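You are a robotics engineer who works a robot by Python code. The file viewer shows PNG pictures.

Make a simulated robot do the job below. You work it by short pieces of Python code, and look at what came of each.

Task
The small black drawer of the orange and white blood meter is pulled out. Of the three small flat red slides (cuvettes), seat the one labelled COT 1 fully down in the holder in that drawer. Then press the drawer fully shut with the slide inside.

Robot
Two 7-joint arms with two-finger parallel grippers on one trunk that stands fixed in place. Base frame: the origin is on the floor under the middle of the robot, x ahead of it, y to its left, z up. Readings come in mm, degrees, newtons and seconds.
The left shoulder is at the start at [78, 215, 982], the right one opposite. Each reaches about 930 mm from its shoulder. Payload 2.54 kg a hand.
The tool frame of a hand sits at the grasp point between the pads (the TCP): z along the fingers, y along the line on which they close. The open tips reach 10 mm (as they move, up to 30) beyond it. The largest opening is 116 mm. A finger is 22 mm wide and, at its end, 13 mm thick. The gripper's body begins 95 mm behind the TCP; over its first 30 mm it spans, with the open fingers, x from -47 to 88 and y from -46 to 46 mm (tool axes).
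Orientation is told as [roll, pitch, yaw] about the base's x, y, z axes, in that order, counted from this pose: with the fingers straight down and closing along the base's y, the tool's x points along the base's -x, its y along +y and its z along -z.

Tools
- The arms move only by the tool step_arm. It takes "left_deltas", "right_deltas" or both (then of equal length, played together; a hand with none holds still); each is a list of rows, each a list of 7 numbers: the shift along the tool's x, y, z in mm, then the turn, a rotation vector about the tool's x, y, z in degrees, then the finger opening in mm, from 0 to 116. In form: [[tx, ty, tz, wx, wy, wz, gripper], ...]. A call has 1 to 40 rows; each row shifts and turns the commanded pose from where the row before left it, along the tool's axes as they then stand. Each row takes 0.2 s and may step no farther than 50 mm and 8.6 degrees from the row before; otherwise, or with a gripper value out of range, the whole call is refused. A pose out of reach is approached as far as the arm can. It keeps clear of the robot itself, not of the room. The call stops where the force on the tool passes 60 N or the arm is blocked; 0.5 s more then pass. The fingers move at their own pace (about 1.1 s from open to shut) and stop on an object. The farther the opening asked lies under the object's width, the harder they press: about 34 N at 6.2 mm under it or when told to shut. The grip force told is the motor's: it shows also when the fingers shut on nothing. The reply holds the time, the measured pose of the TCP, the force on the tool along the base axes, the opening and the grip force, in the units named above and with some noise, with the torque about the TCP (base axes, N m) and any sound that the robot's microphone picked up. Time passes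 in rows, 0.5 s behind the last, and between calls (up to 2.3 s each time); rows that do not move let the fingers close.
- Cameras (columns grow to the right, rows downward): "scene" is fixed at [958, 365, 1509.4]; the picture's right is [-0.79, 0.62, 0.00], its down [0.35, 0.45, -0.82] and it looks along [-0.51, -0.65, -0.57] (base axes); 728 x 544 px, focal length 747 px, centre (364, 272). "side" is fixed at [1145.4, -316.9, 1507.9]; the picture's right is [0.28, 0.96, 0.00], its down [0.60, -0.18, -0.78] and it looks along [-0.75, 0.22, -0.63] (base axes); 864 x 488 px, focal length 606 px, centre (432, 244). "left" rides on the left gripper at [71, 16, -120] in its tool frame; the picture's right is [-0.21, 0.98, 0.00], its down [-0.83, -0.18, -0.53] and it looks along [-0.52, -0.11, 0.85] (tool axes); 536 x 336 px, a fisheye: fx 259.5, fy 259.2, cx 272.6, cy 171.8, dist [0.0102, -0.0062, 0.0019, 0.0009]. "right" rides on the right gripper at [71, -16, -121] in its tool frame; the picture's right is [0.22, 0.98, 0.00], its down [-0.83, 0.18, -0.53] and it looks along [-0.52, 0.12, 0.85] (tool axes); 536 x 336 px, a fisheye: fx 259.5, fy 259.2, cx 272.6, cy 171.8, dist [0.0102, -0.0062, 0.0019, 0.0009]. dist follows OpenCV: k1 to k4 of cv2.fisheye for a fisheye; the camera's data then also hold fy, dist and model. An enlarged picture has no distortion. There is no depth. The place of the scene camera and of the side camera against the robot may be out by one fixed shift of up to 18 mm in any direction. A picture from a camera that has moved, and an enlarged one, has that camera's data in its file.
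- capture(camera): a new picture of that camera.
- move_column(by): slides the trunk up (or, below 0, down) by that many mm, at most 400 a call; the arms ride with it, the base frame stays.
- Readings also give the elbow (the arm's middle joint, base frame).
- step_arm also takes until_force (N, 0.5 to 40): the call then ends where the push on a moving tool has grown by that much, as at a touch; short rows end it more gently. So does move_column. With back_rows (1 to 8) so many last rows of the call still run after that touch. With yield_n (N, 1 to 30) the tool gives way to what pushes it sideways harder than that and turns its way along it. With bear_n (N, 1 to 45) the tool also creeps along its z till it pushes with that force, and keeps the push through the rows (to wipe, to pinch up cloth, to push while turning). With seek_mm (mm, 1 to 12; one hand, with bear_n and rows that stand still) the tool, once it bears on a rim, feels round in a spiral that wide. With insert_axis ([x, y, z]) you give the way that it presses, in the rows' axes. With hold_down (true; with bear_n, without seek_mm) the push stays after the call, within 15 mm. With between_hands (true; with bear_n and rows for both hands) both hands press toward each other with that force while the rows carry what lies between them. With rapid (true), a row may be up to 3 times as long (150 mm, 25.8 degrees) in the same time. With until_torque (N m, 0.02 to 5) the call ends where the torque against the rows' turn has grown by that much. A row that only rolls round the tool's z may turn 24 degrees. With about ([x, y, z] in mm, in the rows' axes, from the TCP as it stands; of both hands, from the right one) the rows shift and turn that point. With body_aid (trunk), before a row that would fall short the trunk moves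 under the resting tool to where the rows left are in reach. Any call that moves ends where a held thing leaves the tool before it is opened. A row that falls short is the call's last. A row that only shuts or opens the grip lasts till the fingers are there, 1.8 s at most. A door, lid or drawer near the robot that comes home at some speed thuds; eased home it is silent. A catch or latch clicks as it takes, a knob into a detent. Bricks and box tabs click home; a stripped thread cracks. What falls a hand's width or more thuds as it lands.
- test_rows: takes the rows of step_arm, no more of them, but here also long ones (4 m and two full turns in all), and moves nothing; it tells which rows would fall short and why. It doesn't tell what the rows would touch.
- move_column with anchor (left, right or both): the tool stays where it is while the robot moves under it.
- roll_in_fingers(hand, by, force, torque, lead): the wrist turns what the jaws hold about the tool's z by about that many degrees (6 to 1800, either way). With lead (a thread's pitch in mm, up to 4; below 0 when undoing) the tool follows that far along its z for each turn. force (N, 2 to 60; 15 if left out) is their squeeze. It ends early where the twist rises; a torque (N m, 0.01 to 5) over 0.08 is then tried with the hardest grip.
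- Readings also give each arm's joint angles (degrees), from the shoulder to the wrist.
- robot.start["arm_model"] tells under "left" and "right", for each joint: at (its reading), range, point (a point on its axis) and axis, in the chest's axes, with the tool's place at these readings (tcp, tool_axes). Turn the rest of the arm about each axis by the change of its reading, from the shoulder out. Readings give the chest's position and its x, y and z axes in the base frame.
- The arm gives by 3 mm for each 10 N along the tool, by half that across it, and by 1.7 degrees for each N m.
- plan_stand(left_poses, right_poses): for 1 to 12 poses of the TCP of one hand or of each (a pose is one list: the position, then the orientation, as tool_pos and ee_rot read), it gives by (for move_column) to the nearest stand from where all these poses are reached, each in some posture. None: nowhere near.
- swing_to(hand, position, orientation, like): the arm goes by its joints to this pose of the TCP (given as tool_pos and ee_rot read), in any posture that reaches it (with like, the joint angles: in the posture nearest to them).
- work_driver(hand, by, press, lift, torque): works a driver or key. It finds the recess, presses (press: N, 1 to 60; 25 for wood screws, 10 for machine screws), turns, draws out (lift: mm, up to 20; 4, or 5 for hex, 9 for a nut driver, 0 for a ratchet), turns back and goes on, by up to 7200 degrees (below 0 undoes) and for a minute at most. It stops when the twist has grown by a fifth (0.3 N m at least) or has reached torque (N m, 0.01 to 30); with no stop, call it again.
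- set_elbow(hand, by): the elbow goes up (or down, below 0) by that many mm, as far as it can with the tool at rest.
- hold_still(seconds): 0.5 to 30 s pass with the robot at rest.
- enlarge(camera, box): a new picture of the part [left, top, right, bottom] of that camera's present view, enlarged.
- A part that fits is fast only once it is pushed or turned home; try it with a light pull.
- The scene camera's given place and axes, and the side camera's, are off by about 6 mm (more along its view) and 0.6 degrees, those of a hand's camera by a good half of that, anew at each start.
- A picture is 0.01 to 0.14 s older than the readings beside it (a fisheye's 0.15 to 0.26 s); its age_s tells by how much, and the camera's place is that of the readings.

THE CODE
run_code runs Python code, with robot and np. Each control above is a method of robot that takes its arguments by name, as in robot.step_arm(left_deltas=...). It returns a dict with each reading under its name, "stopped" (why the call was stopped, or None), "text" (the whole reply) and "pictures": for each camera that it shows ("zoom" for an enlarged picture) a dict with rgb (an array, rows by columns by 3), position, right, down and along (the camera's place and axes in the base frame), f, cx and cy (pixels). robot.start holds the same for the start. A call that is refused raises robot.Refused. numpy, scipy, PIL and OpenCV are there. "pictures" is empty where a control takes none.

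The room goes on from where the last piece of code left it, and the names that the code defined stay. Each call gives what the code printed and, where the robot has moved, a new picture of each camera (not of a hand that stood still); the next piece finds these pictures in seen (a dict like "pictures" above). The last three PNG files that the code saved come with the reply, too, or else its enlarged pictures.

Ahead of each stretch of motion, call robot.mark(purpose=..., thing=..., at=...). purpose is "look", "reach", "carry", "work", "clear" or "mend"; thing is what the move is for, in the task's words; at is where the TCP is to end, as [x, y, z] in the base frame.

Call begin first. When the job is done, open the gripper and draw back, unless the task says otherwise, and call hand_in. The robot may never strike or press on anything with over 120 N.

Request:
begin()

```text
The code runs in /workdir/runs/start0.
t: 0.0
left_tool_pos: [403.8, 51.7, 1199.7]
left_ee_rot: [-0.1, 0.0, -0.1]
left_wrist_force: [0.1, 0.3, -0.3]
left_moment: [-0.02, 0.02, 0.01]
left_opening: 116.0
left_gripper_force: 0.0
left_joint angles: [150.9, 18.6, -101.1, 72.2, -35.9, 115.2, -119.5]
left_elbow: [245.8, 309.8, 1272.7]
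right_tool_pos: [251.6, -217.9, 1173.9]
right_ee_rot: [0.1, 0.0, 0.0]
right_wrist_force: [-0.3, -0.4, -0.2]
right_moment: [-0.03, 0.01, -0.01]
right_opening: 116.0
right_gripper_force: 0.1
right_joint angles: [8.2, 136.9, 49.1, 103.1, -21.7, 115.2, -130.1]
right_elbow: [49.9, -442.8, 1245.8]
trunk travel left (down, up): [-219.0, 70.0]
chest position: [47.6, 0.6, 982.6]
chest axes: [[1.0, 0.0004, 0.0], [-0.0004, 1.0, 0.0], [0.0, 0.0, 1.0]]
at 0 s; pictures: scene, right, left, side
```

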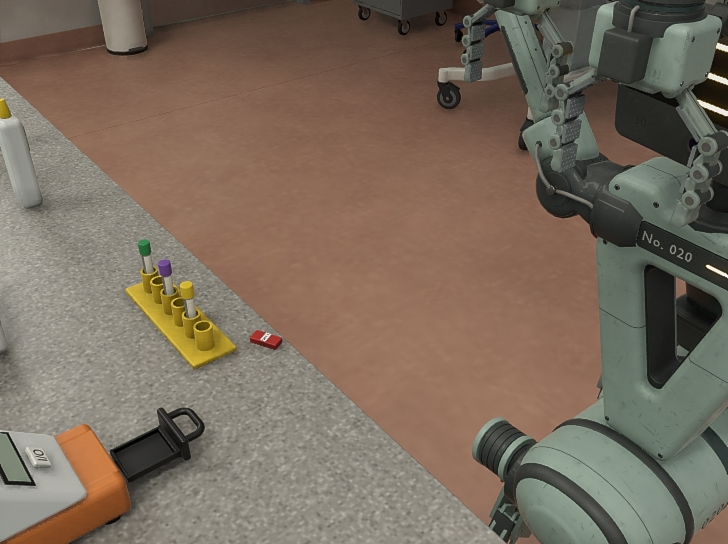

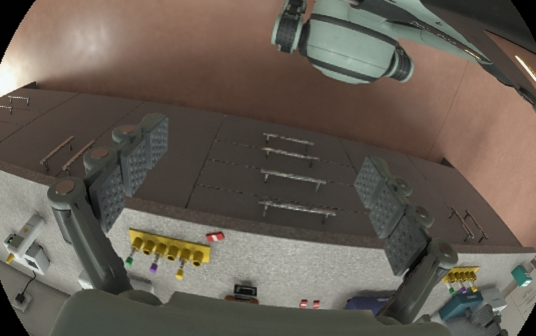

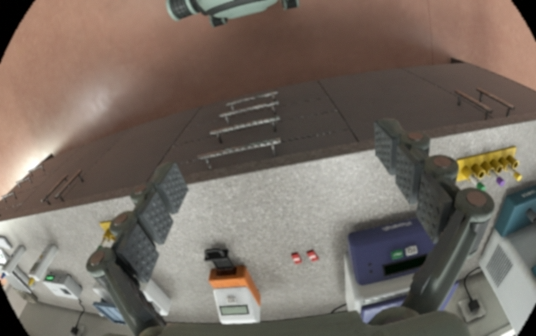

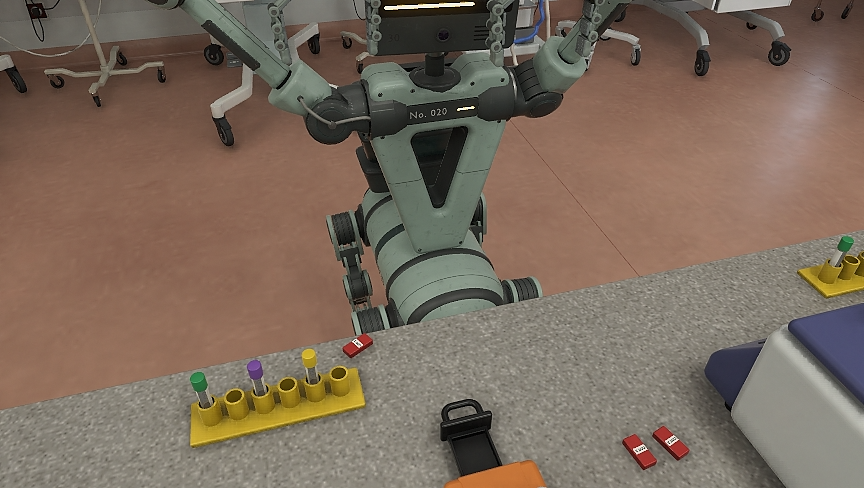

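```python
print(robot.start.keys())
for k,v in robot.start['pictures'].items():
    print(k,{a:b for a,b in v.items() if a!='rgb'})
z1=robot.enlarge(camera='side',box=[610,415,700,480])
z2=robot.enlarge(camera='side',box=[325,322,395,372])
z3=robot.enlarge(camera='scene',box=[232,315,302,365])
print({a:b for a,b in z1['pictures']['zoom'].items() if a!='rgb'}, z1['pictures']['zoom']['rgb'].shape)
```

```text
dict_keys(['stopped', 'text', 't', 'left_tool_pos', 'left_ee_rot', 'left_wrist_force', 'left_moment', 'left_opening', 'left_gripper_force', 'left_joint angles', 'left_elbow', 'right_tool_pos', 'right_ee_rot', 'right_wrist_force', 'right_moment', 'right_opening', 'right_gripper_force', 'right_joint angles', 'right_elbow', 'trunk travel left (down, up)', 'chest position', 'chest axes', 'pictures', 'arm_model'])
scene {'position': array([ 958. ,  365. , 1509.4]), 'right': array([-0.7872,  0.6167,  0.    ]), 'down': array([ 0.3496,  0.4462, -0.8238]), 'along': array([-0.508 , -0.6485, -0.5669]), 'f': 747.3, 'cx': 364.0, 'cy': 272.0, 'age_s': 0.118}
right {'position': array([ 180.8, -233.8, 1294.6]), 'right': array([-2.160e-01,  9.764e-01,  1.000e-04]), 'down': array([0.8259, 0.1827, 0.5335]), 'along': array([ 0.5209,  0.1153, -0.8458]), 'f': 259.5, 'cx': 272.6, 'cy': 171.8, 'fy': 259.2, 'dist': array([ 0.0102, -0.0062,  0.0019,  0.0009]), 'model': 'fisheye', 'age_s': 0.217}
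left {'position': array([ 333.9,   67.6, 1320.5]), 'right': array([ 2.136e-01,  9.770e-01, -4.000e-04]), 'down': array([ 0.8263, -0.1804,  0.5336]), 'along': array([ 0.5212, -0.1141, -0.8458]), 'f': 259.5, 'cx': 272.6, 'cy': 171.8, 'fy': 259.2, 'dist': array([ 0.0102, -0.0062,  0.0019,  0.0009]), 'model': 'fisheye', 'age_s': 0.218}
side {'position': array([1145.4, -316.9, 1507.9]), 'right': array([0.281 , 0.9597, 0.    ]), 'down': array([ 0.6039, -0.1768, -0.7772]), 'along': array([-0.7459,  0.2184, -0.6292]), 'f': 605.7, 'cx': 432.0, 'cy': 244.0, 'age_s': 0.064}
{'position': array([1145.4, -316.9, 1507.9]), 'right': array([0.281 , 0.9597, 0.    ]), 'down': array([ 0.6039, -0.1768, -0.7772]), 'along': array([-0.7459,  0.2184, -0.6292]), 'f': 4547.8, 'cx': -1242.2, 'cy': -1283.8, 'age_s': 0.064} (488, 864, 3)
at 0 s; pictures: 002_zoom.png, 003_zoom.png, 004_zoom.png
```

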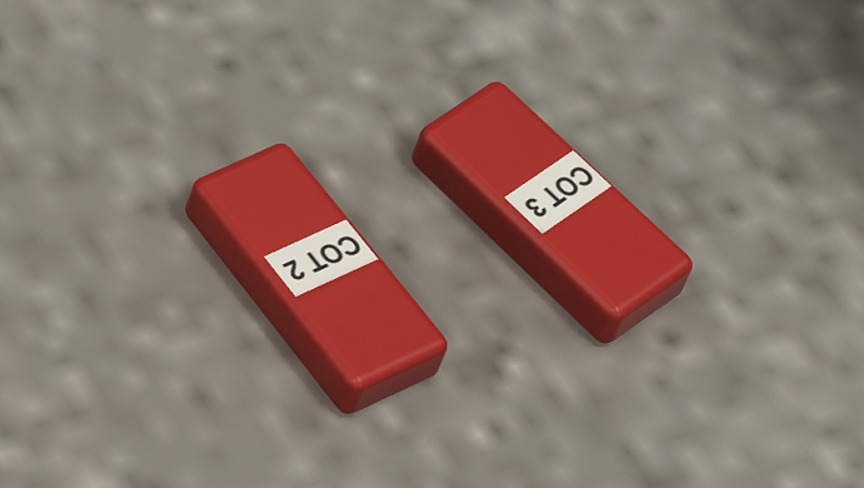

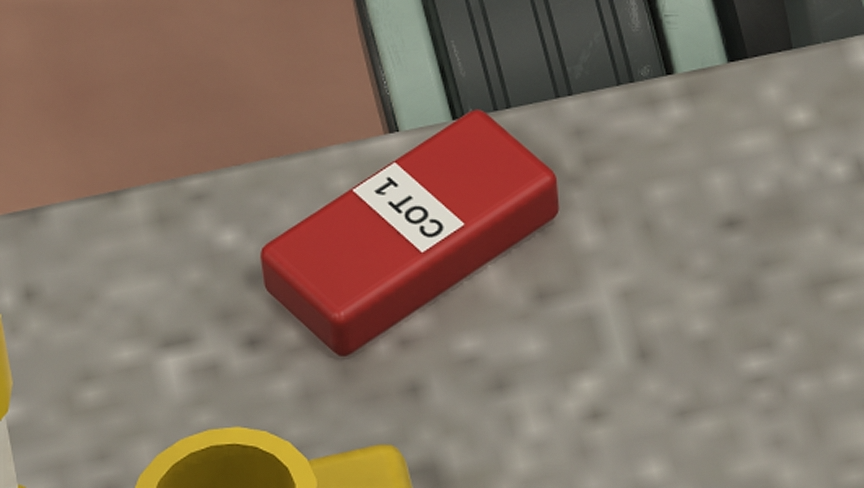

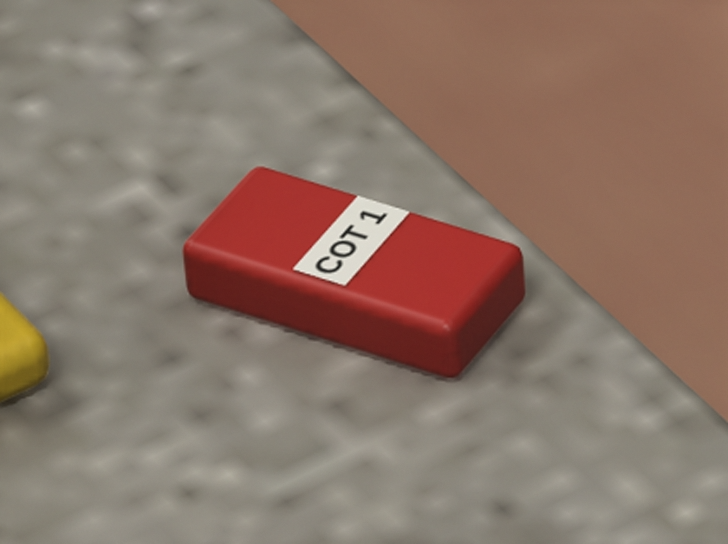

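```python
z4=robot.enlarge(camera='side',box=[410,390,540,488])
z5=robot.enlarge(camera='scene',box=[95,395,215,495])
z6=robot.enlarge(camera='left',box=[185,235,275,325])
```

```text
at 0 s; pictures: 005_zoom.png, 006_zoom.png, 007_zoom.png
```

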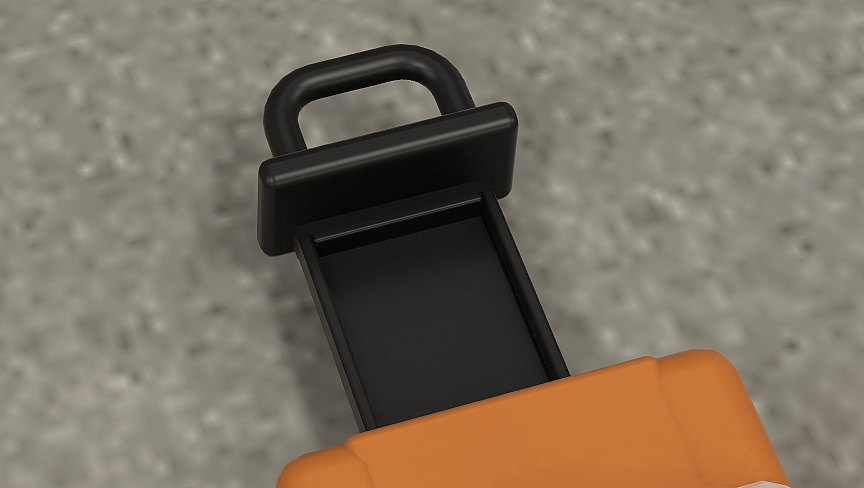

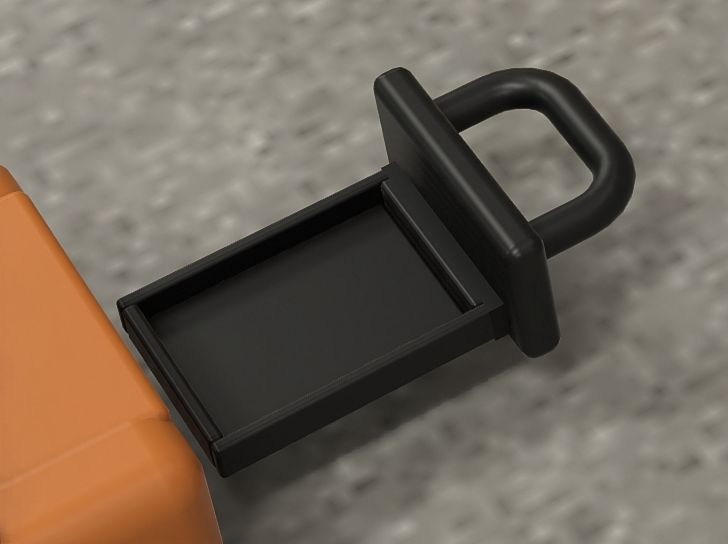

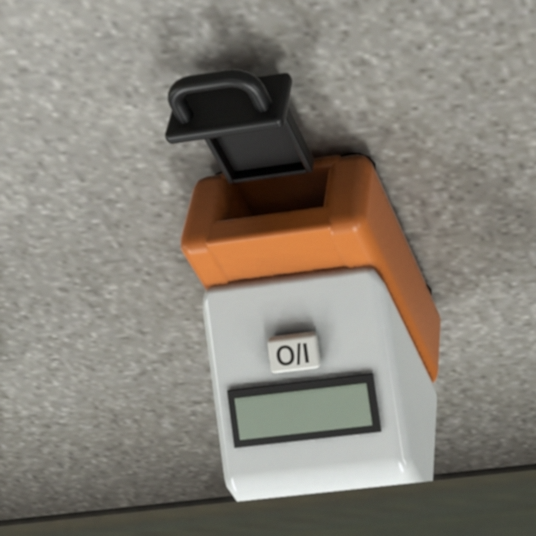

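```python
import cv2
from PIL import Image
from scipy.spatial.transform import Rotation as Rot
np.set_printoptions(precision=1,suppress=True)
def Z(r): return r['pictures']['zoom']
def ray(c,u,v):
    if c.get('model')=='fisheye':
        K=np.array([[c['f'],0,c['cx']],[0,c['fy'],c['cy']],[0,0,1]])
        p=cv2.fisheye.undistortPoints(np.array([[[u,v]]],float),K,np.array(c['dist']))[0,0]
    else: p=[(u-c['cx'])/c['f'],(v-c['cy'])/c['f']]
    d=p[0]*c['right']+p[1]*c['down']+c['along']
    return np.array(c['position'],float),d/np.linalg.norm(d)
def tri(*obs):
    A=np.zeros((3,3));b=np.zeros(3);rs=[]
    for c,u,v in obs:
        o,d=ray(c,u,v);M=np.eye(3)-np.outer(d,d);A+=M;b+=M@o;rs.append((o,M))
    p=np.linalg.solve(A,b)
    return p,[round(float(np.linalg.norm(M@(p-o))),1) for o,M in rs]
def onz(c,u,v,z):
    o,d=ray(c,u,v);return o+d*(z-o[2])/d[2]
def proj(c,p):
    q=np.array(p,float)-c['position'];x,y,z=q@c['right'],q@c['down'],q@c['along']
    if c.get('model')=='fisheye':
        K=np.array([[c['f'],0,c['cx']],[0,c['fy'],c['cy']],[0,0,1]])
        return cv2.fisheye.distortPoints(np.array([[[x/z,y/z]]]),K,np.array(c['dist']))[0,0]
    return np.array([c['cx']+c['f']*x/z,c['cy']+c['f']*y/z])
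S={}
for n,a,b in [('A',(263,252),(258,167)),('B',(478,110),(522,247)),('C',(556,175),(449,329)),('D',(342,320),(186,244)),('l1',(423,252),(294,269)),('l2',(463,224),(346,285)),('l3',(395,163),(409,212)),('l4',(353,190),(358,196)),('Cb',(557,213),(455,377)),('Db',(343,356),(190,295))]:
    p,e=tri((Z(z2),*a),(Z(z3),*b));S[n]=p;print(n,p,e)
for a,b in ['AB','BC','CD','DA']: print(a,b,np.linalg.norm(S[a]-S[b]),np.degrees(np.arctan2(*(S[b]-S[a])[[1,0]])))
T={}
for n,a,b in [('floor_f_r',(320,257),(384,204)),('rim_f_r',(313,238),(384,181)),('rim_f_l',(482,196),(478,305)),('pl_r',(268,168),(390,75)),('pl_l',(508,110),(527,245))]:
    p,e=tri((Z(z4),*a),(Z(z5),*b));T[n]=p;print(n,p,e)
for i,(z,g) in enumerate([(z4,0.5),(z5,0.5),(z6,0.5)]):
    im=(255*(Z(z)['rgb']/255.)**g).astype(np.uint8)
    Image.fromarray(im).resize((im.shape[1]*3//2,im.shape[0]*3//2),Image.LANCZOS).save(f'g{i}.png')
```

```text
A [ 620.7 -281.8  926.6] [2.5, 2.5]
B [ 604.  -250.2  926.4] [2.5, 2.5]
C [ 618.8 -242.6  926.8] [2.3, 2.3]
D [ 635.2 -274.1  927.1] [2.6, 2.6]
l1 [ 627.7 -262.   927.6] [2.3, 2.3]
l2 [ 624.3 -256.1  927.4] [2.3, 2.3]
l3 [ 611.6 -262.6  927.6] [2.3, 2.3]
l4 [ 614.8 -268.7  927.7] [2.3, 2.3]
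Cb [ 618.4 -242.9  919.1] [2.3, 2.3]
Db [ 635.  -274.4  919.4] [2.2, 2.2]
A B 35.73376178002184 117.81044942397135
B C 16.548345917585777 26.9771265529223
C D 35.45622429482091 -62.41979298746455
D A 16.40731403071065 -152.05655926082335
floor_f_r [ 792.6 -191.7  934.5] [2.1, 2.1]
rim_f_r [ 791.1 -192.7  939.3] [1.8, 1.8]
rim_f_l [ 791.  -154.1  938.7] [1.9, 1.9]
pl_r [ 783.2 -200.4  956.5] [1.5, 1.5]
pl_l [ 782.7 -146.   955.6] [2.0, 2.0]
at 0 s; pictures: g0.png, g1.png, g2.png
```

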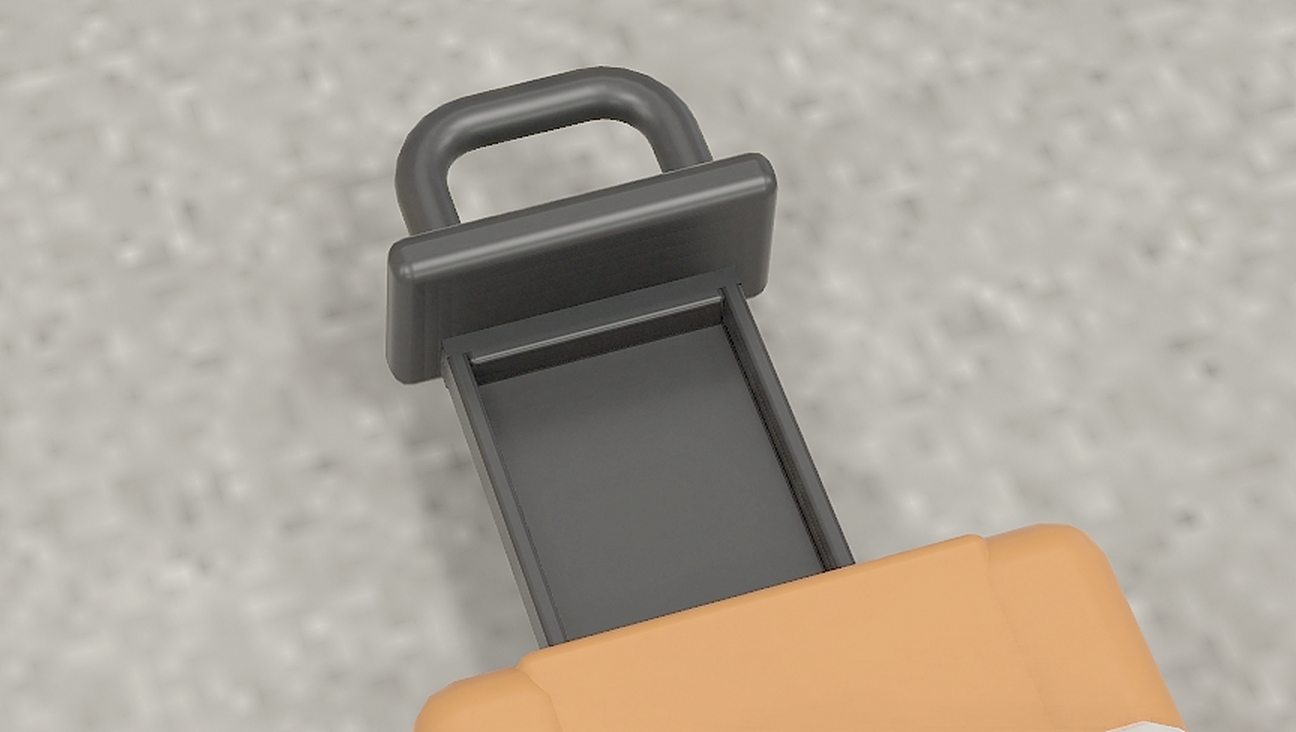

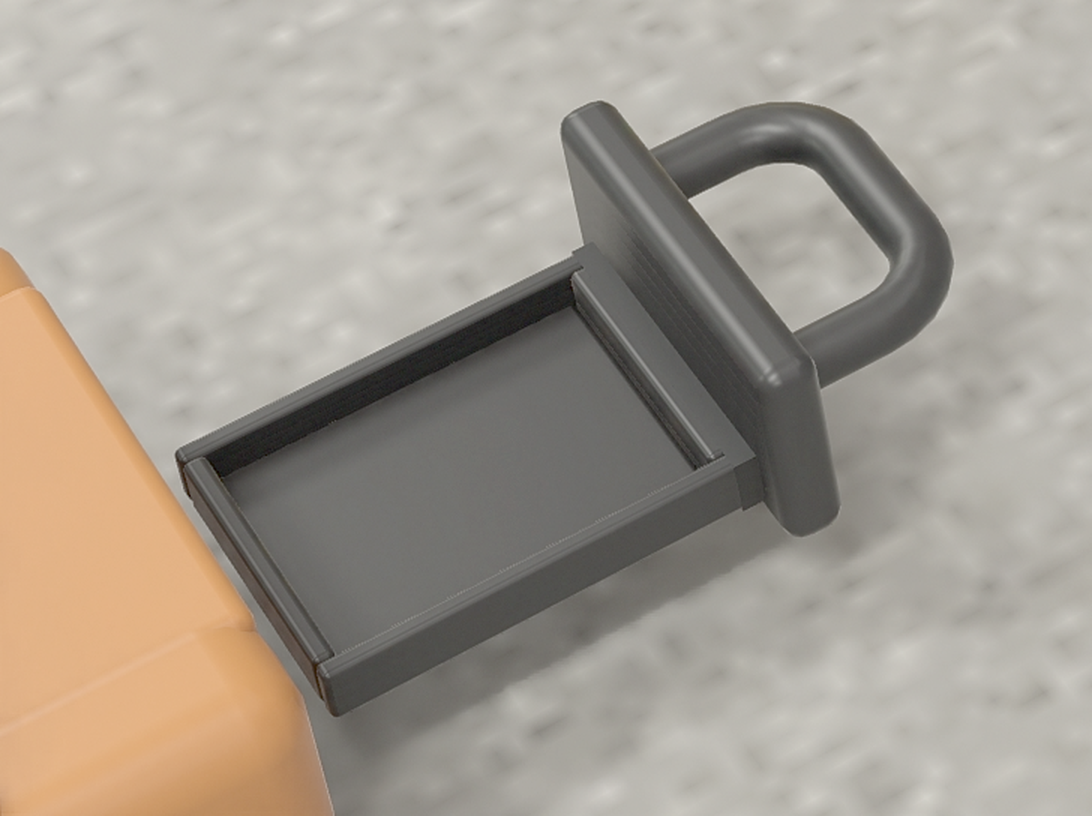

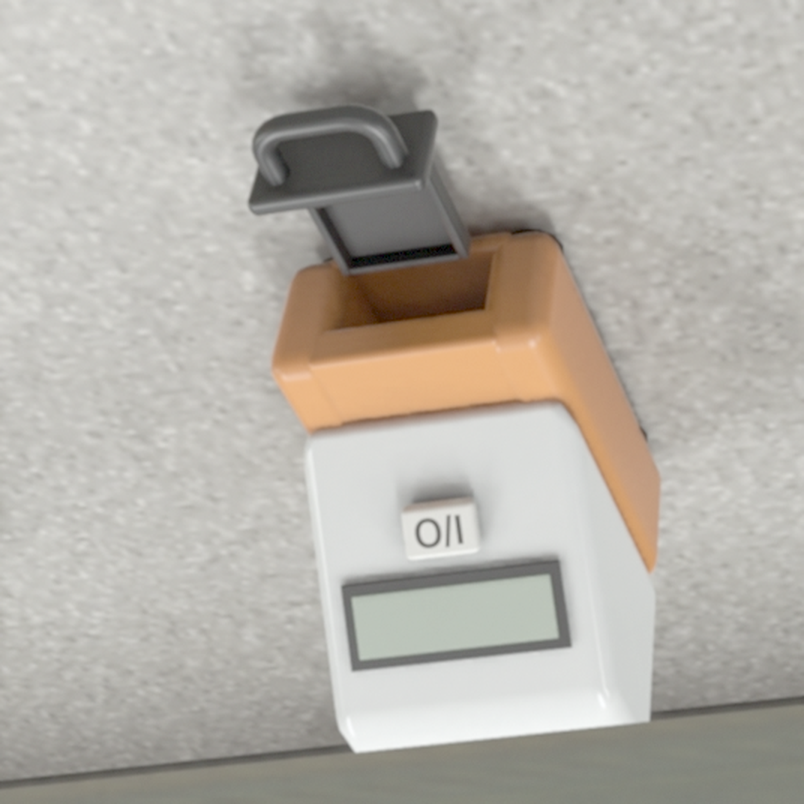

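```python
for n,uv in [('rb_r',(205,458)),('rb_l',(335,657)),('rf_r',(577,271)),('rf_l',(718,457)),('ob_r',(177,452)),('ob_l',(330,678)),('of_r',(573,252)),('of_l',(736,466)),('pl_l',(755,457))]:
    print(n,onz(Z(z5),uv[0]/1.5,uv[1]/1.5,939))
P=robot.start['pictures']
sc=(S['A']+S['B']+S['C']+S['D'])/4
print(sc,proj(P['right'],sc),proj(P['left'],sc),proj(P['right'],T['rim_f_r']))
z7=robot.enlarge(camera='right',box=[190,212,240,262])
z8=robot.enlarge(camera='right',box=[220,265,270,315])
z9=robot.enlarge(camera='scene',box=[520,40,728,240])
```

```text
rb_r [ 838.6 -193.6  939. ]
rb_l [ 838.8 -154.6  939. ]
rf_r [ 789.2 -194.2  939. ]
rf_l [ 789.1 -155.   939. ]
ob_r [ 840.9 -196.6  939. ]
ob_l [ 840.5 -152.   939. ]
of_r [ 788.1 -197.5  939. ]
of_l [ 788.  -152.3  939. ]
pl_l [ 785.5 -152.2  939. ]
[ 619.7 -262.2  926.7] [215.9 246.3] [152.5 211.1] [237.5 295. ]
at 0 s; pictures: 008_zoom.png, 009_zoom.png, 010_zoom.png
```

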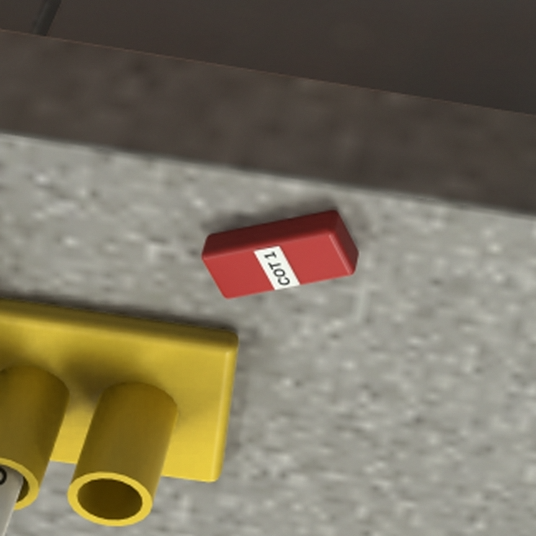

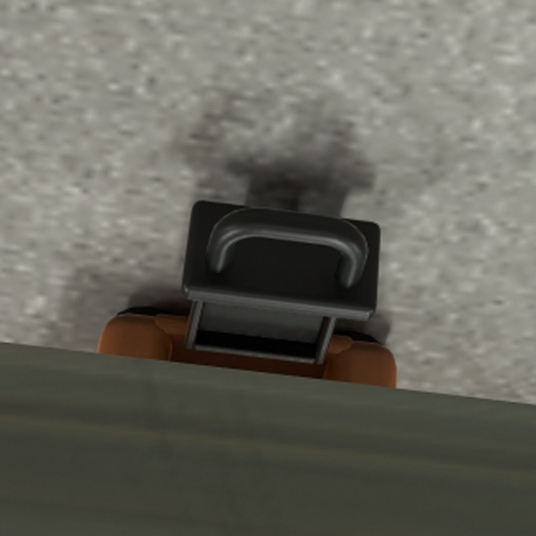

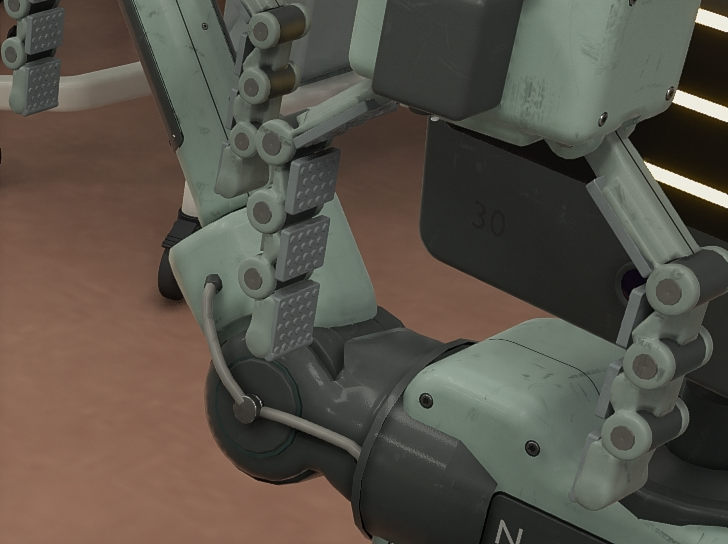

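```python
z10=robot.enlarge(camera='left',box=[280,232,330,282])
z11=robot.enlarge(camera='right',box=[286,280,336,330])
z12=robot.enlarge(camera='side',box=[350,0,530,100])
```

```text
at 0 s; pictures: 011_zoom.png, 012_zoom.png, 013_zoom.png
```

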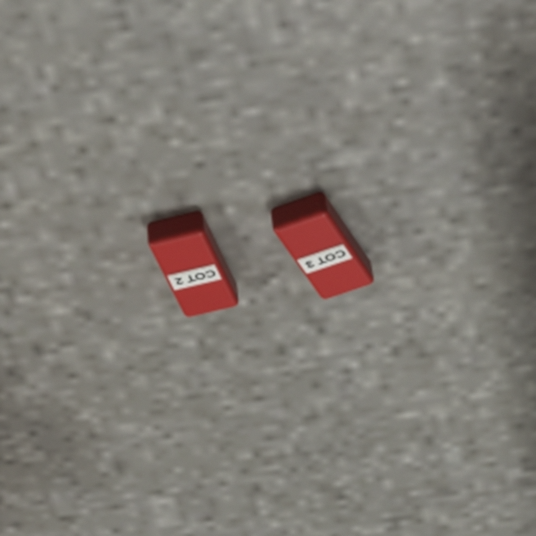

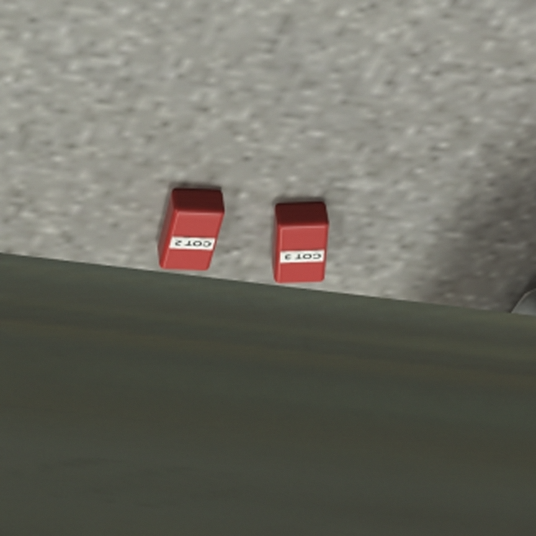

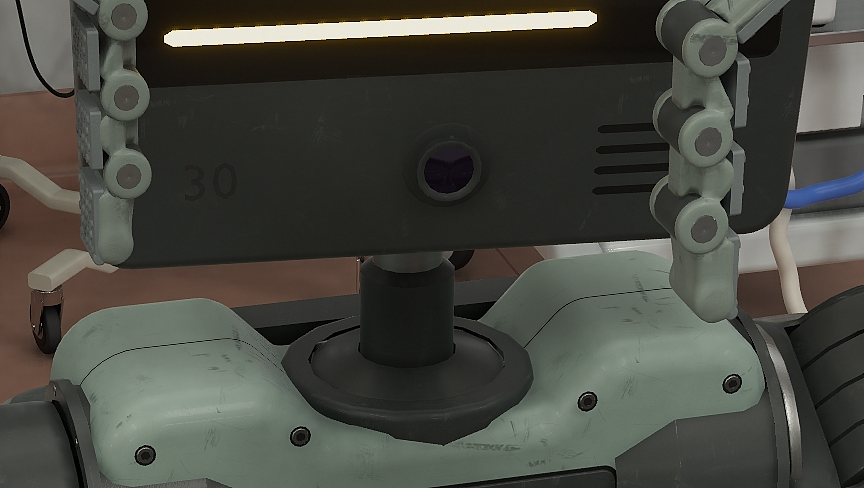

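```python
z13=robot.enlarge(camera='side',box=[175,330,385,450])
z14=robot.enlarge(camera='scene',box=[110,232,300,374])
z15=robot.enlarge(camera='right',box=[118,200,232,310])
```

```text
at 0 s; pictures: 014_zoom.png, 015_zoom.png, 016_zoom.png
```

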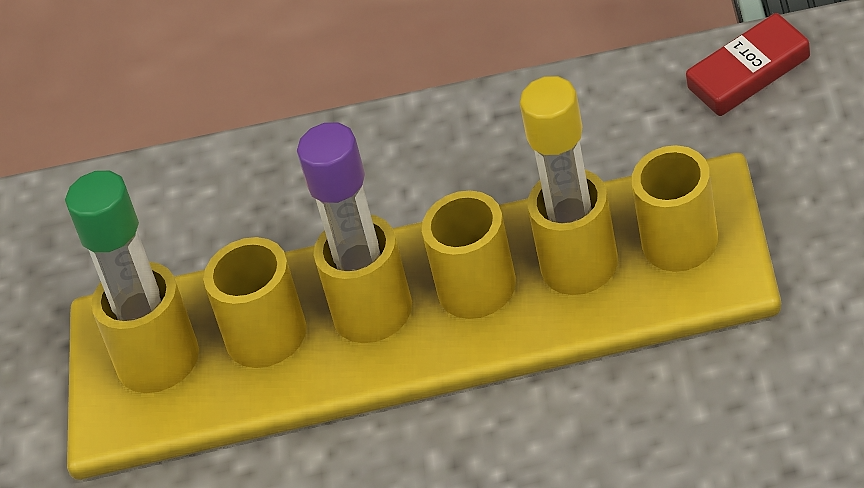

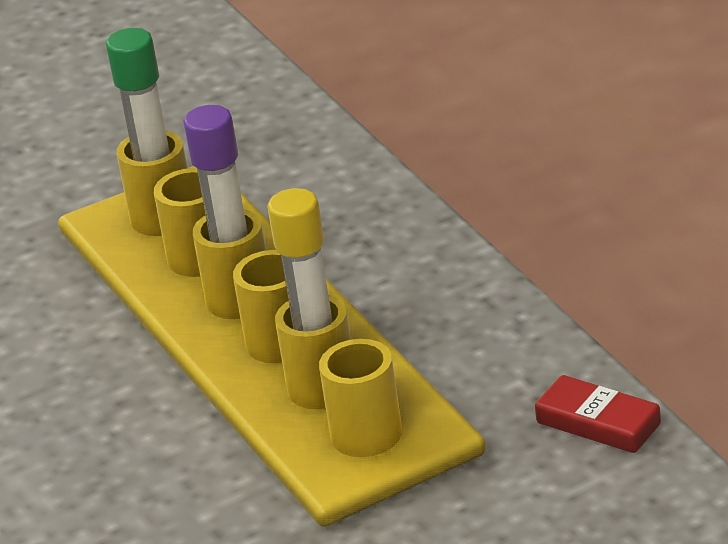

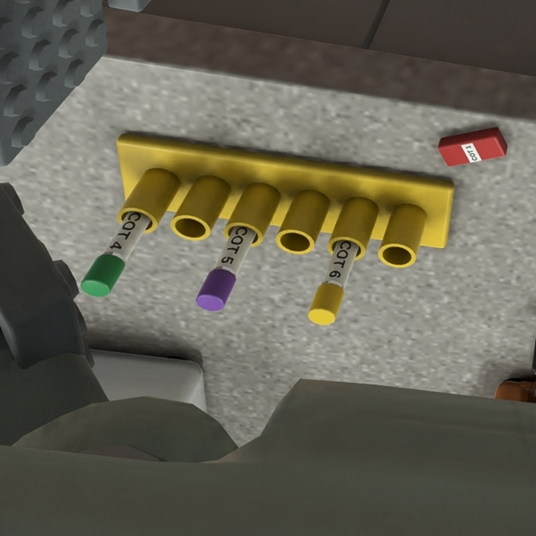

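```python
from scipy.optimize import least_squares
def toolR(rpy): return Rot.from_euler('xyz',rpy,degrees=True).as_matrix()@np.diag([-1,1,-1.])
st=robot.start
RL0=toolR(st['left_ee_rot']);RR0=toolR(st['right_ee_rot'])
OBS=[]  # (point, camname, cam, u, v, toolR or None, sigma px)
def add(n,cn,z,u,v,R=None,s=2.0):
    c=Z(z) if 'pictures' in z else z
    if R is None: R={'left':RL0,'right':RR0}.get(cn,np.eye(3))
    OBS.append((n,cn,c,u,v,R,s))
for n,a,b,c in [('l1',(423,252),(294,269),(276,290)),('l2',(463,224),(346,285),(300,285)),('l3',(395,163),(409,212),(278,246)),('l4',(353,190),(358,196),(254,252))]:
    add(n,'side',z2,*a);add(n,'scene',z3,*b);add(n,'right',z7,*c)
for n,a,b,c in [('A',(263,252),(258,167),(202,254)),('B',(478,110),(522,247),(331,230)),('C',(556,175),(449,329),(354,272)),('D',(342,320),(186,244),(225,298))]:
    add(n,'side',z2,*a,s=5);add(n,'scene',z3,*b,s=5);add(n,'right',z7,*c,s=4)
add('c2','side',z1,321,258);add('c2','left',z10,194,277);add('c2','right',z11,192,243.5)
add('c3','side',z1,558,192);add('c3','left',z10,325,259.5);add('c3','right',z11,302,257)
for n,a,b,c in [('green',(96,192),(129,39),(95,287)),('purple',(327,143),(208,117),(210,302)),('yellow',(549,96),(294,202),(321,317)),('h6',(671,176),(356,359),(397,256)),('h4',(463,222),(269,269),(295,242))]:
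    add(n,'side',z13,*a);add(n,'scene',z14,*b);add(n,'right',z15,*c)
add('rb_r','scene',z5,205/1.5,458/1.5);add('rb_r','right',z8,194,347,s=3);add('rb_r','left',z6,349/1.5,268/1.5,s=3)
add('rb_l','scene',z5,335/1.5,657/1.5);add('rb_l','right',z8,317,360,s=3);add('rb_l','left',z6,457/1.5,252/1.5,s=3)
add('rf_r','scene',z5,384,181);add('rf_r','side',z4,313,238)
add('rf_l','scene',z5,478,305);add('rf_l','side',z4,482,196)
add('fl_r','scene',z5,384,204);add('fl_r','side',z4,320,257)
add('btn','scene',P['scene'],39,455,s=1.5);add('btn','left',z6,293,354)
for i,(a,b) in enumerate([((251,280),(129,176)),((260,214),(126,97)),((271,143),(123,17))]):
    add(f'km{i}','scene',z9,*a);add(f'km{i}','side',z12,*b)
for i,(a,b) in enumerate([((622,438),(704,229)),((644,369),(708,141)),((667,292),(713,50))]):
    add(f'kp{i}','scene',z9,*a);add(f'kp{i}','side',z12,*b)
CN=['scene','side','left','right']
def corr(c,cn,R,X):
    i=CN.index(cn);dp=R@X[3+6*i:6+6*i];dr=Rot.from_rotvec(R@np.radians(X[6+6*i:9+6*i])).as_matrix()
    d=dict(c);d['position']=c['position']+dp+(X[:3] if i<2 else 0)
    for k in['right','down','along']: d[k]=dr@c[k]
    return d
EXTRA=[]
def BA():
    names=sorted({o[0] for o in OBS})
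    p0=[tri(*[(o[2],o[3],o[4]) for o in OBS if o[0]==n])[0] for n in names]
    def res(X):
        pts=dict(zip(names,X[27:].reshape(-1,3)));r=[]
        for n,cn,c,u,v,R,s in OBS: r+=list((proj(corr(c,cn,R,X),pts[n])-[u,v])/s)
        r+=list(X[:3]/9)
        for i in range(4):
            r+=list(X[3+6*i:6+6*i]/(4.5 if i<2 else 2));r+=list(X[6+6*i:9+6*i]/(0.4 if i<2 else 0.22))
        for i in range(3):
            a=RL0.T@(pts[f'km{i}']-st['left_tool_pos']);b=RL0.T@(pts[f'kp{i}']-st['left_tool_pos'])
            r+=[(a[1]+b[1])/2/1,(a[0]+11.5)/2,(b[0]+11.5)/2,(a[2]-b[2])/0.7,(a[0]-b[0])/.7]
        zl=np.mean([pts[k][2] for k in['l1','l2','l3','l4']])
        r+=[(pts['c2'][2]-zl)/.3,(pts['c3'][2]-zl)/.3,(pts['h6'][2]-pts['h4'][2])/.5,(pts['rb_r'][2]-pts['rf_r'][2])/.5,(pts['rb_l'][2]-pts['rf_l'][2])/.5]
        for f in EXTRA: r+=list(f(pts,X))
        return np.array(r)
    s=least_squares(res,np.r_[np.zeros(27),np.ravel(p0)],loss='soft_l1')
    cov=np.linalg.inv(s.jac.T@s.jac);sd=np.sqrt(np.diag(cov))
    return s.x,dict(zip(names,s.x[27:].reshape(-1,3))),dict(zip(names,sd[27:].reshape(-1,3))),s
X,PT,SD,s=BA()
np.set_printoptions(precision=2)
print(s.cost,X[:3],X[3:27].reshape(4,6))
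for n in PT: print(n,PT[n],SD[n])
print(np.abs(s.fun).max())
```

```text
497.26341582726536 [135.3   92.96   6.48] [[   1.39   -0.48   35.1     3.12    0.2     0.55]
 [   0.93    3.42   -4.41    1.01    0.14   -0.12]
 [-122.69   59.64   -0.36   -1.29   -1.53   -3.15]
 [-156.06  112.06    0.65    0.09   -0.03   -0.1 ]]
A [ 752.6  -173.33  923.77] [4.83 3.69 5.97]
B [ 735.4  -141.46  924.67] [4.65 3.34 5.97]
C [ 750.06 -134.01  924.74] [4.83 3.27 5.96]
D [ 767.18 -165.68  924.37] [5.01 3.61 5.96]
btn [1043.19  -65.22  996.29] [8.65 3.65 5.38]
c2 [986.58 113.61 925.6 ] [7.77 2.86 5.91]
c3 [986.42 153.58 925.52] [7.76 3.14 5.91]
fl_r [926.35 -82.65 933.08] [7.13 2.87 5.69]
green [ 819.23 -333.7   996.74] [5.72 5.61 5.19]
h4 [ 818.1  -245.1   953.66] [5.6  4.5  5.61]
h6 [ 817.38 -186.65  953.75] [5.63 3.78 5.61]
km0 [ 413.86  -43.31 1160.66] [1.58 1.94 5.  ]
km1 [ 413.82  -43.01 1189.58] [1.44 1.84 4.85]
km2 [ 414.29  -43.23 1220.  ] [1.3  1.73 4.92]
kp0 [ 415.02  146.55 1159.88] [1.35 1.61 4.92]
kp1 [ 414.79  145.54 1188.8 ] [1.3  1.58 4.76]
kp2 [ 415.04  144.41 1219.26] [1.24 1.62 4.85]
l1 [ 759.64 -153.31  925.55] [4.9  3.44 5.91]
l2 [ 756.17 -147.32  925.59] [4.86 3.37 5.91]
l3 [ 743.23 -154.02  925.56] [4.7  3.44 5.91]
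l4 [ 746.62 -160.12  925.56] [4.74 3.51 5.92]
purple [ 819.05 -275.14  996.78] [5.65 4.79 5.15]
rb_l [975.18 -44.08 938.19] [7.72 2.88 5.65]
rb_r [975.79 -82.45 937.92] [7.65 3.16 5.72]
rf_l [924.42 -44.97 938.29] [7.14 2.61 5.6 ]
rf_r [924.99 -83.9  937.94] [7.11 2.89 5.7 ]
yellow [ 818.31 -216.41  997.78] [5.65 4.01 5.15]
78.03052837623319
at 0 s; pictures: none, as the robot has not moved
```

```python
for z in (z6,z7): print({a:b for a,b in Z(z).items() if a!='rgb'})
for n in sorted({o[0] for o in OBS}):
    print(n,*tri(*[(o[2],o[3],o[4]) for o in OBS if o[0]==n]),[o[1] for o in OBS if o[0]==n])
```

```text
{'position': array([ 333.9,   67.6, 1320.5]), 'right': array([ 0.21,  0.98, -0.  ]), 'down': array([ 0.83, -0.18,  0.53]), 'along': array([ 0.52, -0.11, -0.85]), 'f': 1189.1, 'cx': 499.2, 'cy': -295.9, 'age_s': 0.218}
{'position': array([ 180.8, -233.8, 1294.6]), 'right': array([-0.22,  0.98,  0.  ]), 'down': array([0.83, 0.18, 0.53]), 'along': array([ 0.52,  0.12, -0.85]), 'f': 1999.5, 'cx': 738.3, 'cy': -264.2, 'age_s': 0.217}
A [ 612.29 -286.44  915.83] [6.0, 6.7, 4.8] ['side', 'scene', 'right']
B [ 595.63 -253.97  915.96] [5.6, 6.8, 4.8] ['side', 'scene', 'right']
C [ 610.44 -246.29  916.09] [5.5, 6.9, 5.0] ['side', 'scene', 'right']
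D [ 627.2  -278.68  916.51] [6.1, 6.5, 4.7] ['side', 'scene', 'right']
btn [ 903.36 -169.89  989.51] [7.8, 7.8] ['scene', 'left']
c2 [850.46  11.38 913.16] [3.1, 4.9, 2.9] ['side', 'left', 'right']
c3 [850.43  51.84 913.15] [3.6, 5.2, 2.8] ['side', 'left', 'right']
fl_r [ 792.65 -191.67  934.52] [2.1, 2.1] ['scene', 'side']
green [ 676.51 -448.71  991.01] [7.5, 5.6, 5.1] ['side', 'scene', 'right']
h4 [ 677.12 -358.8   946.93] [6.5, 5.8, 4.6] ['side', 'scene', 'right']
h6 [ 677.59 -298.99  947.05] [5.6, 5.9, 4.4] ['side', 'scene', 'right']
km0 [ 274.67 -140.19 1158.7 ] [24.7, 24.7] ['scene', 'side']
km1 [ 275.01 -140.92 1185.86] [21.8, 21.8] ['scene', 'side']
km2 [ 274.57 -141.62 1213.08] [18.1, 18.1] ['scene', 'side']
kp0 [ 283.44   42.78 1143.91] [6.7, 6.7] ['scene', 'side']
kp1 [ 281.47   42.75 1171.98] [6.6, 6.6] ['scene', 'side']
kp2 [ 280.1    42.48 1201.18] [5.6, 5.6] ['scene', 'side']
l1 [ 619.9  -265.88  917.5 ] [5.4, 6.5, 4.6] ['side', 'scene', 'right']
l2 [ 616.57 -259.78  917.41] [5.3, 6.4, 4.6] ['side', 'scene', 'right']
l3 [ 603.25 -266.77  917.19] [5.7, 6.6, 4.7] ['side', 'scene', 'right']
l4 [ 606.59 -272.9   917.42] [5.6, 6.5, 4.7] ['side', 'scene', 'right']
purple [ 677.18 -388.58  991.17] [6.7, 5.4, 4.7] ['side', 'scene', 'right']
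rb_l [ 836.64 -152.67  929.11] [8.2, 1.1, 7.9] ['scene', 'right', 'left']
rb_r [ 837.02 -192.65  929.07] [7.6, 1.3, 8.1] ['scene', 'right', 'left']
rf_l [ 791.01 -154.06  938.69] [1.9, 1.9] ['scene', 'side']
rf_r [ 791.13 -192.69  939.29] [1.8, 1.8] ['scene', 'side']
yellow [ 677.82 -328.58  991.39] [6.0, 5.1, 4.3] ['side', 'scene', 'right']
at 0 s; pictures: none, as the robot has not moved
```

```python
z16=robot.enlarge(camera='side',box=[250,0,400,85])
z17=robot.enlarge(camera='scene',box=[445,0,595,112])
```

```text
at 0 s; pictures: 017_zoom.png, 018_zoom.png
```

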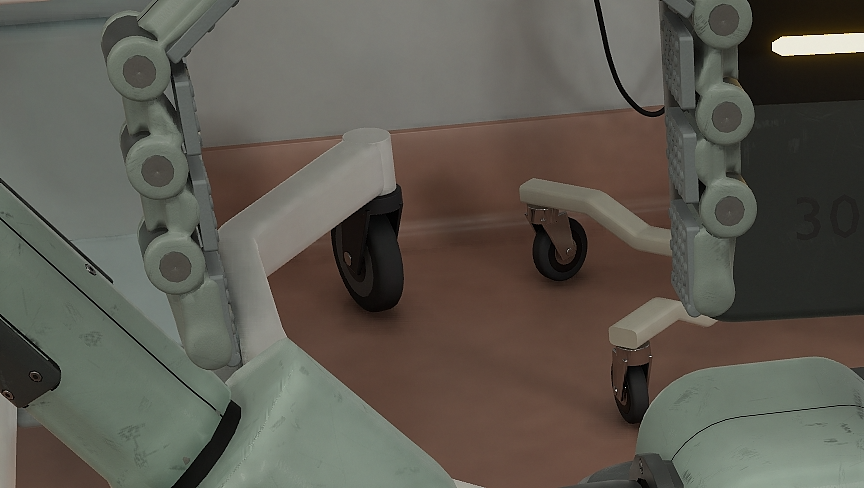

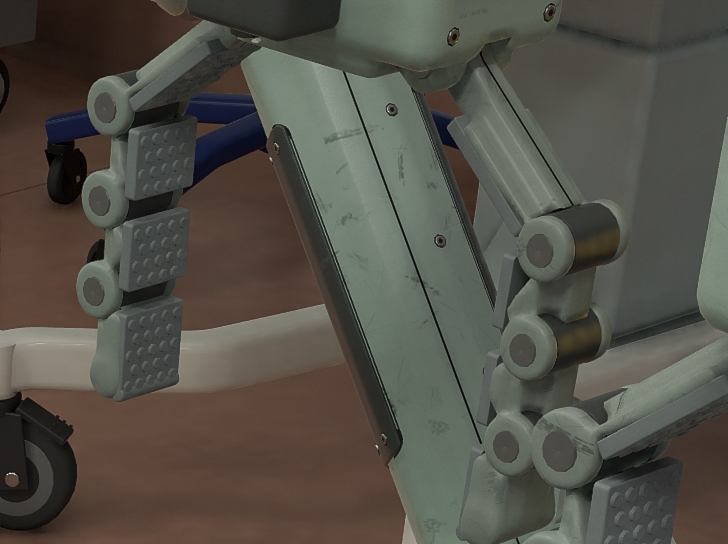

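```python
OBS[:]=[o for o in OBS if o[0][:2] not in('km','kp')]
for i,(a,b) in enumerate([((93,291),(175,267)),((99,200),(158,171)),((105,106),(139,72))]):
    add(f'km{i}','scene',z17,*a);add(f'km{i}','side',z16,*b)
for i,(a,b) in enumerate([((506,446),(730,211)),((522,350),(726,117)),((539,250),(723,19))]):
    add(f'kp{i}','scene',z17,*a);add(f'kp{i}','side',z16,*b)
for i,(a,b) in enumerate([((251,280),(704,229)),((260,214),(708,141)),((271,143),(713,50))]):
    add(f'Lm{i}','scene',z9,*a);add(f'Lm{i}','side',z12,*b)
def BA():
    names=sorted({o[0] for o in OBS})
    p0=[tri(*[(o[2],o[3],o[4]) for o in OBS if o[0]==n])[0] for n in names]
    def res(X):
        pts=dict(zip(names,X[27:].reshape(-1,3)));r=[]
        for n,cn,c,u,v,R,s in OBS: r+=list((proj(corr(c,cn,R,X),pts[n])-[u,v])/s)
        r+=list(X[:3]/9)
        for i in range(4):
            r+=list(X[3+6*i:6+6*i]/(4.5 if i<2 else 2));r+=list(X[6+6*i:9+6*i]/(0.4 if i<2 else 0.22))
        for i in range(3):
            a=RR0.T@(pts[f'km{i}']-st['right_tool_pos']);b=RR0.T@(pts[f'kp{i}']-st['right_tool_pos']);c=RL0.T@(pts[f'Lm{i}']-st['left_tool_pos'])
            r+=[(a[1]+b[1])/2/1,(a[0]+13)/3,(b[0]+13)/3,(a[2]-b[2])/0.7,(a[0]-b[0])/.7]+list((c-a)/1.5)
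        zl=np.mean([pts[k][2] for k in['l1','l2','l3','l4']])
        r+=[(pts['c2'][2]-zl)/.3,(pts['c3'][2]-zl)/.3,(pts['h6'][2]-pts['h4'][2])/.5,(pts['rb_r'][2]-pts['rf_r'][2])/.5,(pts['rb_l'][2]-pts['rf_l'][2])/.5]
        for f in EXTRA: r+=list(f(pts,X))
        return np.array(r)
    s=least_squares(res,np.r_[np.zeros(27),np.ravel(p0)],loss='soft_l1')
    cov=np.linalg.inv(s.jac.T@s.jac);sd=np.sqrt(np.diag(cov))
    return s.x,dict(zip(names,s.x[27:].reshape(-1,3))),dict(zip(names,sd[27:].reshape(-1,3))),s
X,PT,SD,s=BA()
print(s.cost,X[:3],X[3:27].reshape(4,6))
for n in PT: print(n,PT[n],SD[n])
print(np.abs(s.fun).max())
for i in range(3): print(RR0.T@(PT[f'km{i}']-st['right_tool_pos']),RR0.T@(PT[f'kp{i}']-st['right_tool_pos']))
print(robot.start['arm_model']['right'])
```

```text
9.863712982557558 [-4.8   4.12  7.12] [[-1.31  6.25 -1.38  0.37  0.24 -0.05]
 [ 0.2  -3.41  3.41  0.09  0.    0.23]
 [ 0.19 -2.09 -0.26  0.38 -0.02  0.15]
 [-1.86  3.6   0.55 -0.12  0.02 -0.15]]
A [ 602.85 -280.88  919.07] [1.93 1.37 2.85]
B [ 586.01 -248.47  919.38] [1.92 1.3  2.84]
C [ 600.9  -240.79  919.52] [1.95 1.32 2.85]
D [ 617.66 -273.05  919.6 ] [1.95 1.41 2.85]
Lm0 [ 416.57  -18.7  1219.48] [1.47 0.91 2.83]
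Lm1 [ 416.67  -19.32 1243.49] [1.49 0.91 2.82]
Lm2 [ 416.56  -19.74 1267.65] [1.51 0.91 2.8 ]
btn [ 894.94 -167.93  990.12] [2.71 2.24 3.04]
c2 [841.43  10.92 920.52] [2.49 1.69 2.78]
c3 [841.44  50.87 920.55] [2.55 1.72 2.78]
fl_r [ 779.11 -187.51  928.15] [2.2  1.63 2.84]
green [ 667.83 -443.34  993.29] [1.96 1.74 2.71]
h4 [ 667.85 -353.32  949.3 ] [1.97 1.6  2.76]
h6 [ 667.84 -293.66  949.35] [1.97 1.49 2.75]
km0 [ 264.18 -288.36 1193.23] [1.25 0.71 2.94]
km1 [ 264.28 -288.83 1217.22] [1.25 0.71 2.93]
km2 [ 264.33 -289.54 1241.23] [1.26 0.71 2.93]
kp0 [ 264.13 -147.55 1193.48] [1.25 0.71 3.  ]
kp1 [ 264.2  -147.19 1217.37] [1.25 0.71 2.99]
kp2 [ 264.3  -146.62 1241.44] [1.26 0.7  2.99]
l1 [ 610.25 -260.43  920.57] [1.88 1.27 2.78]
l2 [ 606.85 -254.34  920.47] [1.87 1.26 2.78]
l3 [ 593.69 -261.2   920.51] [1.86 1.24 2.78]
l4 [ 596.99 -267.41  920.62] [1.86 1.26 2.78]
purple [ 667.84 -383.29  993.45] [1.93 1.63 2.69]
rb_l [ 827.93 -148.47  932.94] [2.31 1.72 2.8 ]
rb_r [ 827.83 -187.83  933.05] [2.3  1.8  2.82]
rf_l [ 777.61 -148.98  932.95] [2.2  1.56 2.79]
rf_r [ 777.63 -188.56  933.04] [2.18 1.61 2.8 ]
yellow [ 667.86 -323.32  993.61] [1.91 1.53 2.67]
1.7997452777981249
[-12.58 -70.42 -19.45] [-12.53  70.38 -19.45]
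[-12.68 -70.86 -43.44] [-12.6   70.78 -43.35]
[-12.73 -71.53 -67.45] [-12.7   71.4  -67.42]
{'at': [8.21, 136.87, 49.11, 103.11, -21.72, 115.16, -130.09], 'range': [[-66.0, 170.0], [-23.0, 147.0], [-147.0, 147.0], [2.0, 144.0], [-164.0, 164.0], [-115.0, 115.0], [-172.0, 172.0]], 'point': [[30.0, -150.6, 0.0], [30.0, -215.0, 0.0], [19.1, -286.8, 75.8], [5.0, -443.3, 264.9], [69.0, -378.7, 328.0], [203.7, -218.6, 426.3], [203.7, -218.6, 371.3]], 'axis': [[0.0, -1.0, 0.0], [-0.9897, 0.0, -0.1428], [-0.1042, -0.6837, 0.7223], [-0.8122, 0.4777, 0.335], [0.5827, 0.6924, 0.4254], [-0.7651, 0.6439, 0.0], [0.0002, 0.0002, -1.0]], 'slides': [False, False, False, False, False, False, False], 'tcp': [203.7, -218.6, 191.4], 'tool_axes': [[-1.0, -0.0002, -0.0002], [-0.0002, 1.0, 0.0002], [0.0002, 0.0002, -1.0]]}
at 0 s; pictures: none, as the robot has not moved
```

```python
def CC(z,cn,R=None):
    c=Z(z) if 'pictures' in z else z
    if R is None: R={'left':RL0,'right':RR0}.get(cn,np.eye(3))
    return corr(c,cn,R,X)
def redhull(c,near=None):
    im=c['rgb'].astype(float);m=((im[...,0]>1.9*im[...,1])&(im[...,0]>1.9*im[...,2])&(im[...,0]>35)&(im[...,1]<1.45*im[...,2]+6)).astype(np.uint8)
    m=cv2.morphologyEx(m,cv2.MORPH_OPEN,np.ones((3,3),np.uint8))
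    p=np.argwhere(m)[:,::-1].astype(np.float32)
    if near is not None: p=p[np.linalg.norm(p-near[:2],axis=1)<near[2]]
    return cv2.convexHull(p)[:,0]+0.5
ang=np.radians(np.arange(0,360,5));DIRS=np.c_[np.cos(ang),np.sin(ang)]
def boxsup(c,q):
    x,y,z,yaw,L,W,H,r=q;R=Rot.from_euler('z',yaw,degrees=True).as_matrix()
    cs=[np.array([x,y,z])+R@np.array([a*(L/2-r),b*(W/2-r),d*(H/2-r)]) for a in(-1,1) for b in(-1,1) for d in(-1,1)]
    uv=np.array([proj(c,p) for p in cs]);dep=(np.array([x,y,z])-c['position'])@c['along']
    return (uv@DIRS.T).max(0)+r*c['f']/dep
cams=[CC(z2,'side'),CC(z3,'scene'),CC(z7,'right')]
sup=[(redhull(c)@DIRS.T).max(0) for c in cams]
f=least_squares(lambda q:np.concatenate([boxsup(c,q)-s_ for c,s_ in zip(cams,sup)]),[602,-261,916,-62.5,37,17,9,1.2],loss='soft_l1')
print(f.x,np.abs(f.fun).mean());SL=f.x
for n,a,b in [('handle_in_r',(450/1.5,160/1.5),(0,0))]: pass
print('plate',tri((CC(z4,'side'),268,168),(CC(z5,'scene'),390,75)),tri((CC(z4,'side'),508,110),(CC(z5,'scene'),527,245)))
print('orange top l',tri((CC(z4,'side'),655,357),(CC(z5,'scene'),168,416),(CC(z6,'left'),497/1.5,345/1.5)))
print('orange top r',tri((CC(z4,'side'),348,437),(CC(z5,'scene'),22,192),(CC(z6,'left'),311/1.5,372/1.5)))
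print('handle',tri((CC(z4,'side'),356,68),(CC(z5,'scene'),588,130),(CC(z6,'left'),320/1.5,120/1.5),(CC(z8,'right'),290,225)))
for lean in (0,5,8,10,12,15,18,20,25):
    R=toolR([0,-lean,0.7]);p=np.array([803,-168.5,933])-R[:,2]*29
    try: r=robot.plan_stand(right_poses=[list(p)+[0,-lean,0.7]]);print(lean,R[:,2],r['text'])
    except Exception as e: print(lean,e)
```

```text
[ 601.97 -260.86  915.78  -62.51   37.51   17.64    8.6     1.6 ] 0.5433129546012921
plate (array([ 769.53, -196.56,  950.58]), [0.5, 0.5]) (array([ 769.25, -140.81,  950.48]), [0.0, 0.0])
orange top l (array([ 839.92, -134.97,  960.47]), [0.9, 0.9, 0.9])
orange top r (array([ 840.02, -200.36,  961.2 ]), [1.2, 1.1, 1.2])
handle (array([ 743.81, -168.2 ,  941.52]), [0.8, 0.3, 1.8, 2.1])
0 [ 0.  0. -1.] by: None
5 [ 0.09  0.   -1.  ] by: None
8 [ 0.14  0.   -0.99] by: None
10 [ 0.17  0.   -0.98] by: None
12 [ 0.21  0.   -0.98] by: None
15 [ 0.26  0.   -0.97] by: None
18 [ 0.31  0.   -0.95] by: None
20 [ 0.34  0.   -0.94] by: None
25 [ 0.42  0.01 -0.91] by: 0.0
at 0 s; pictures: scene, side
```

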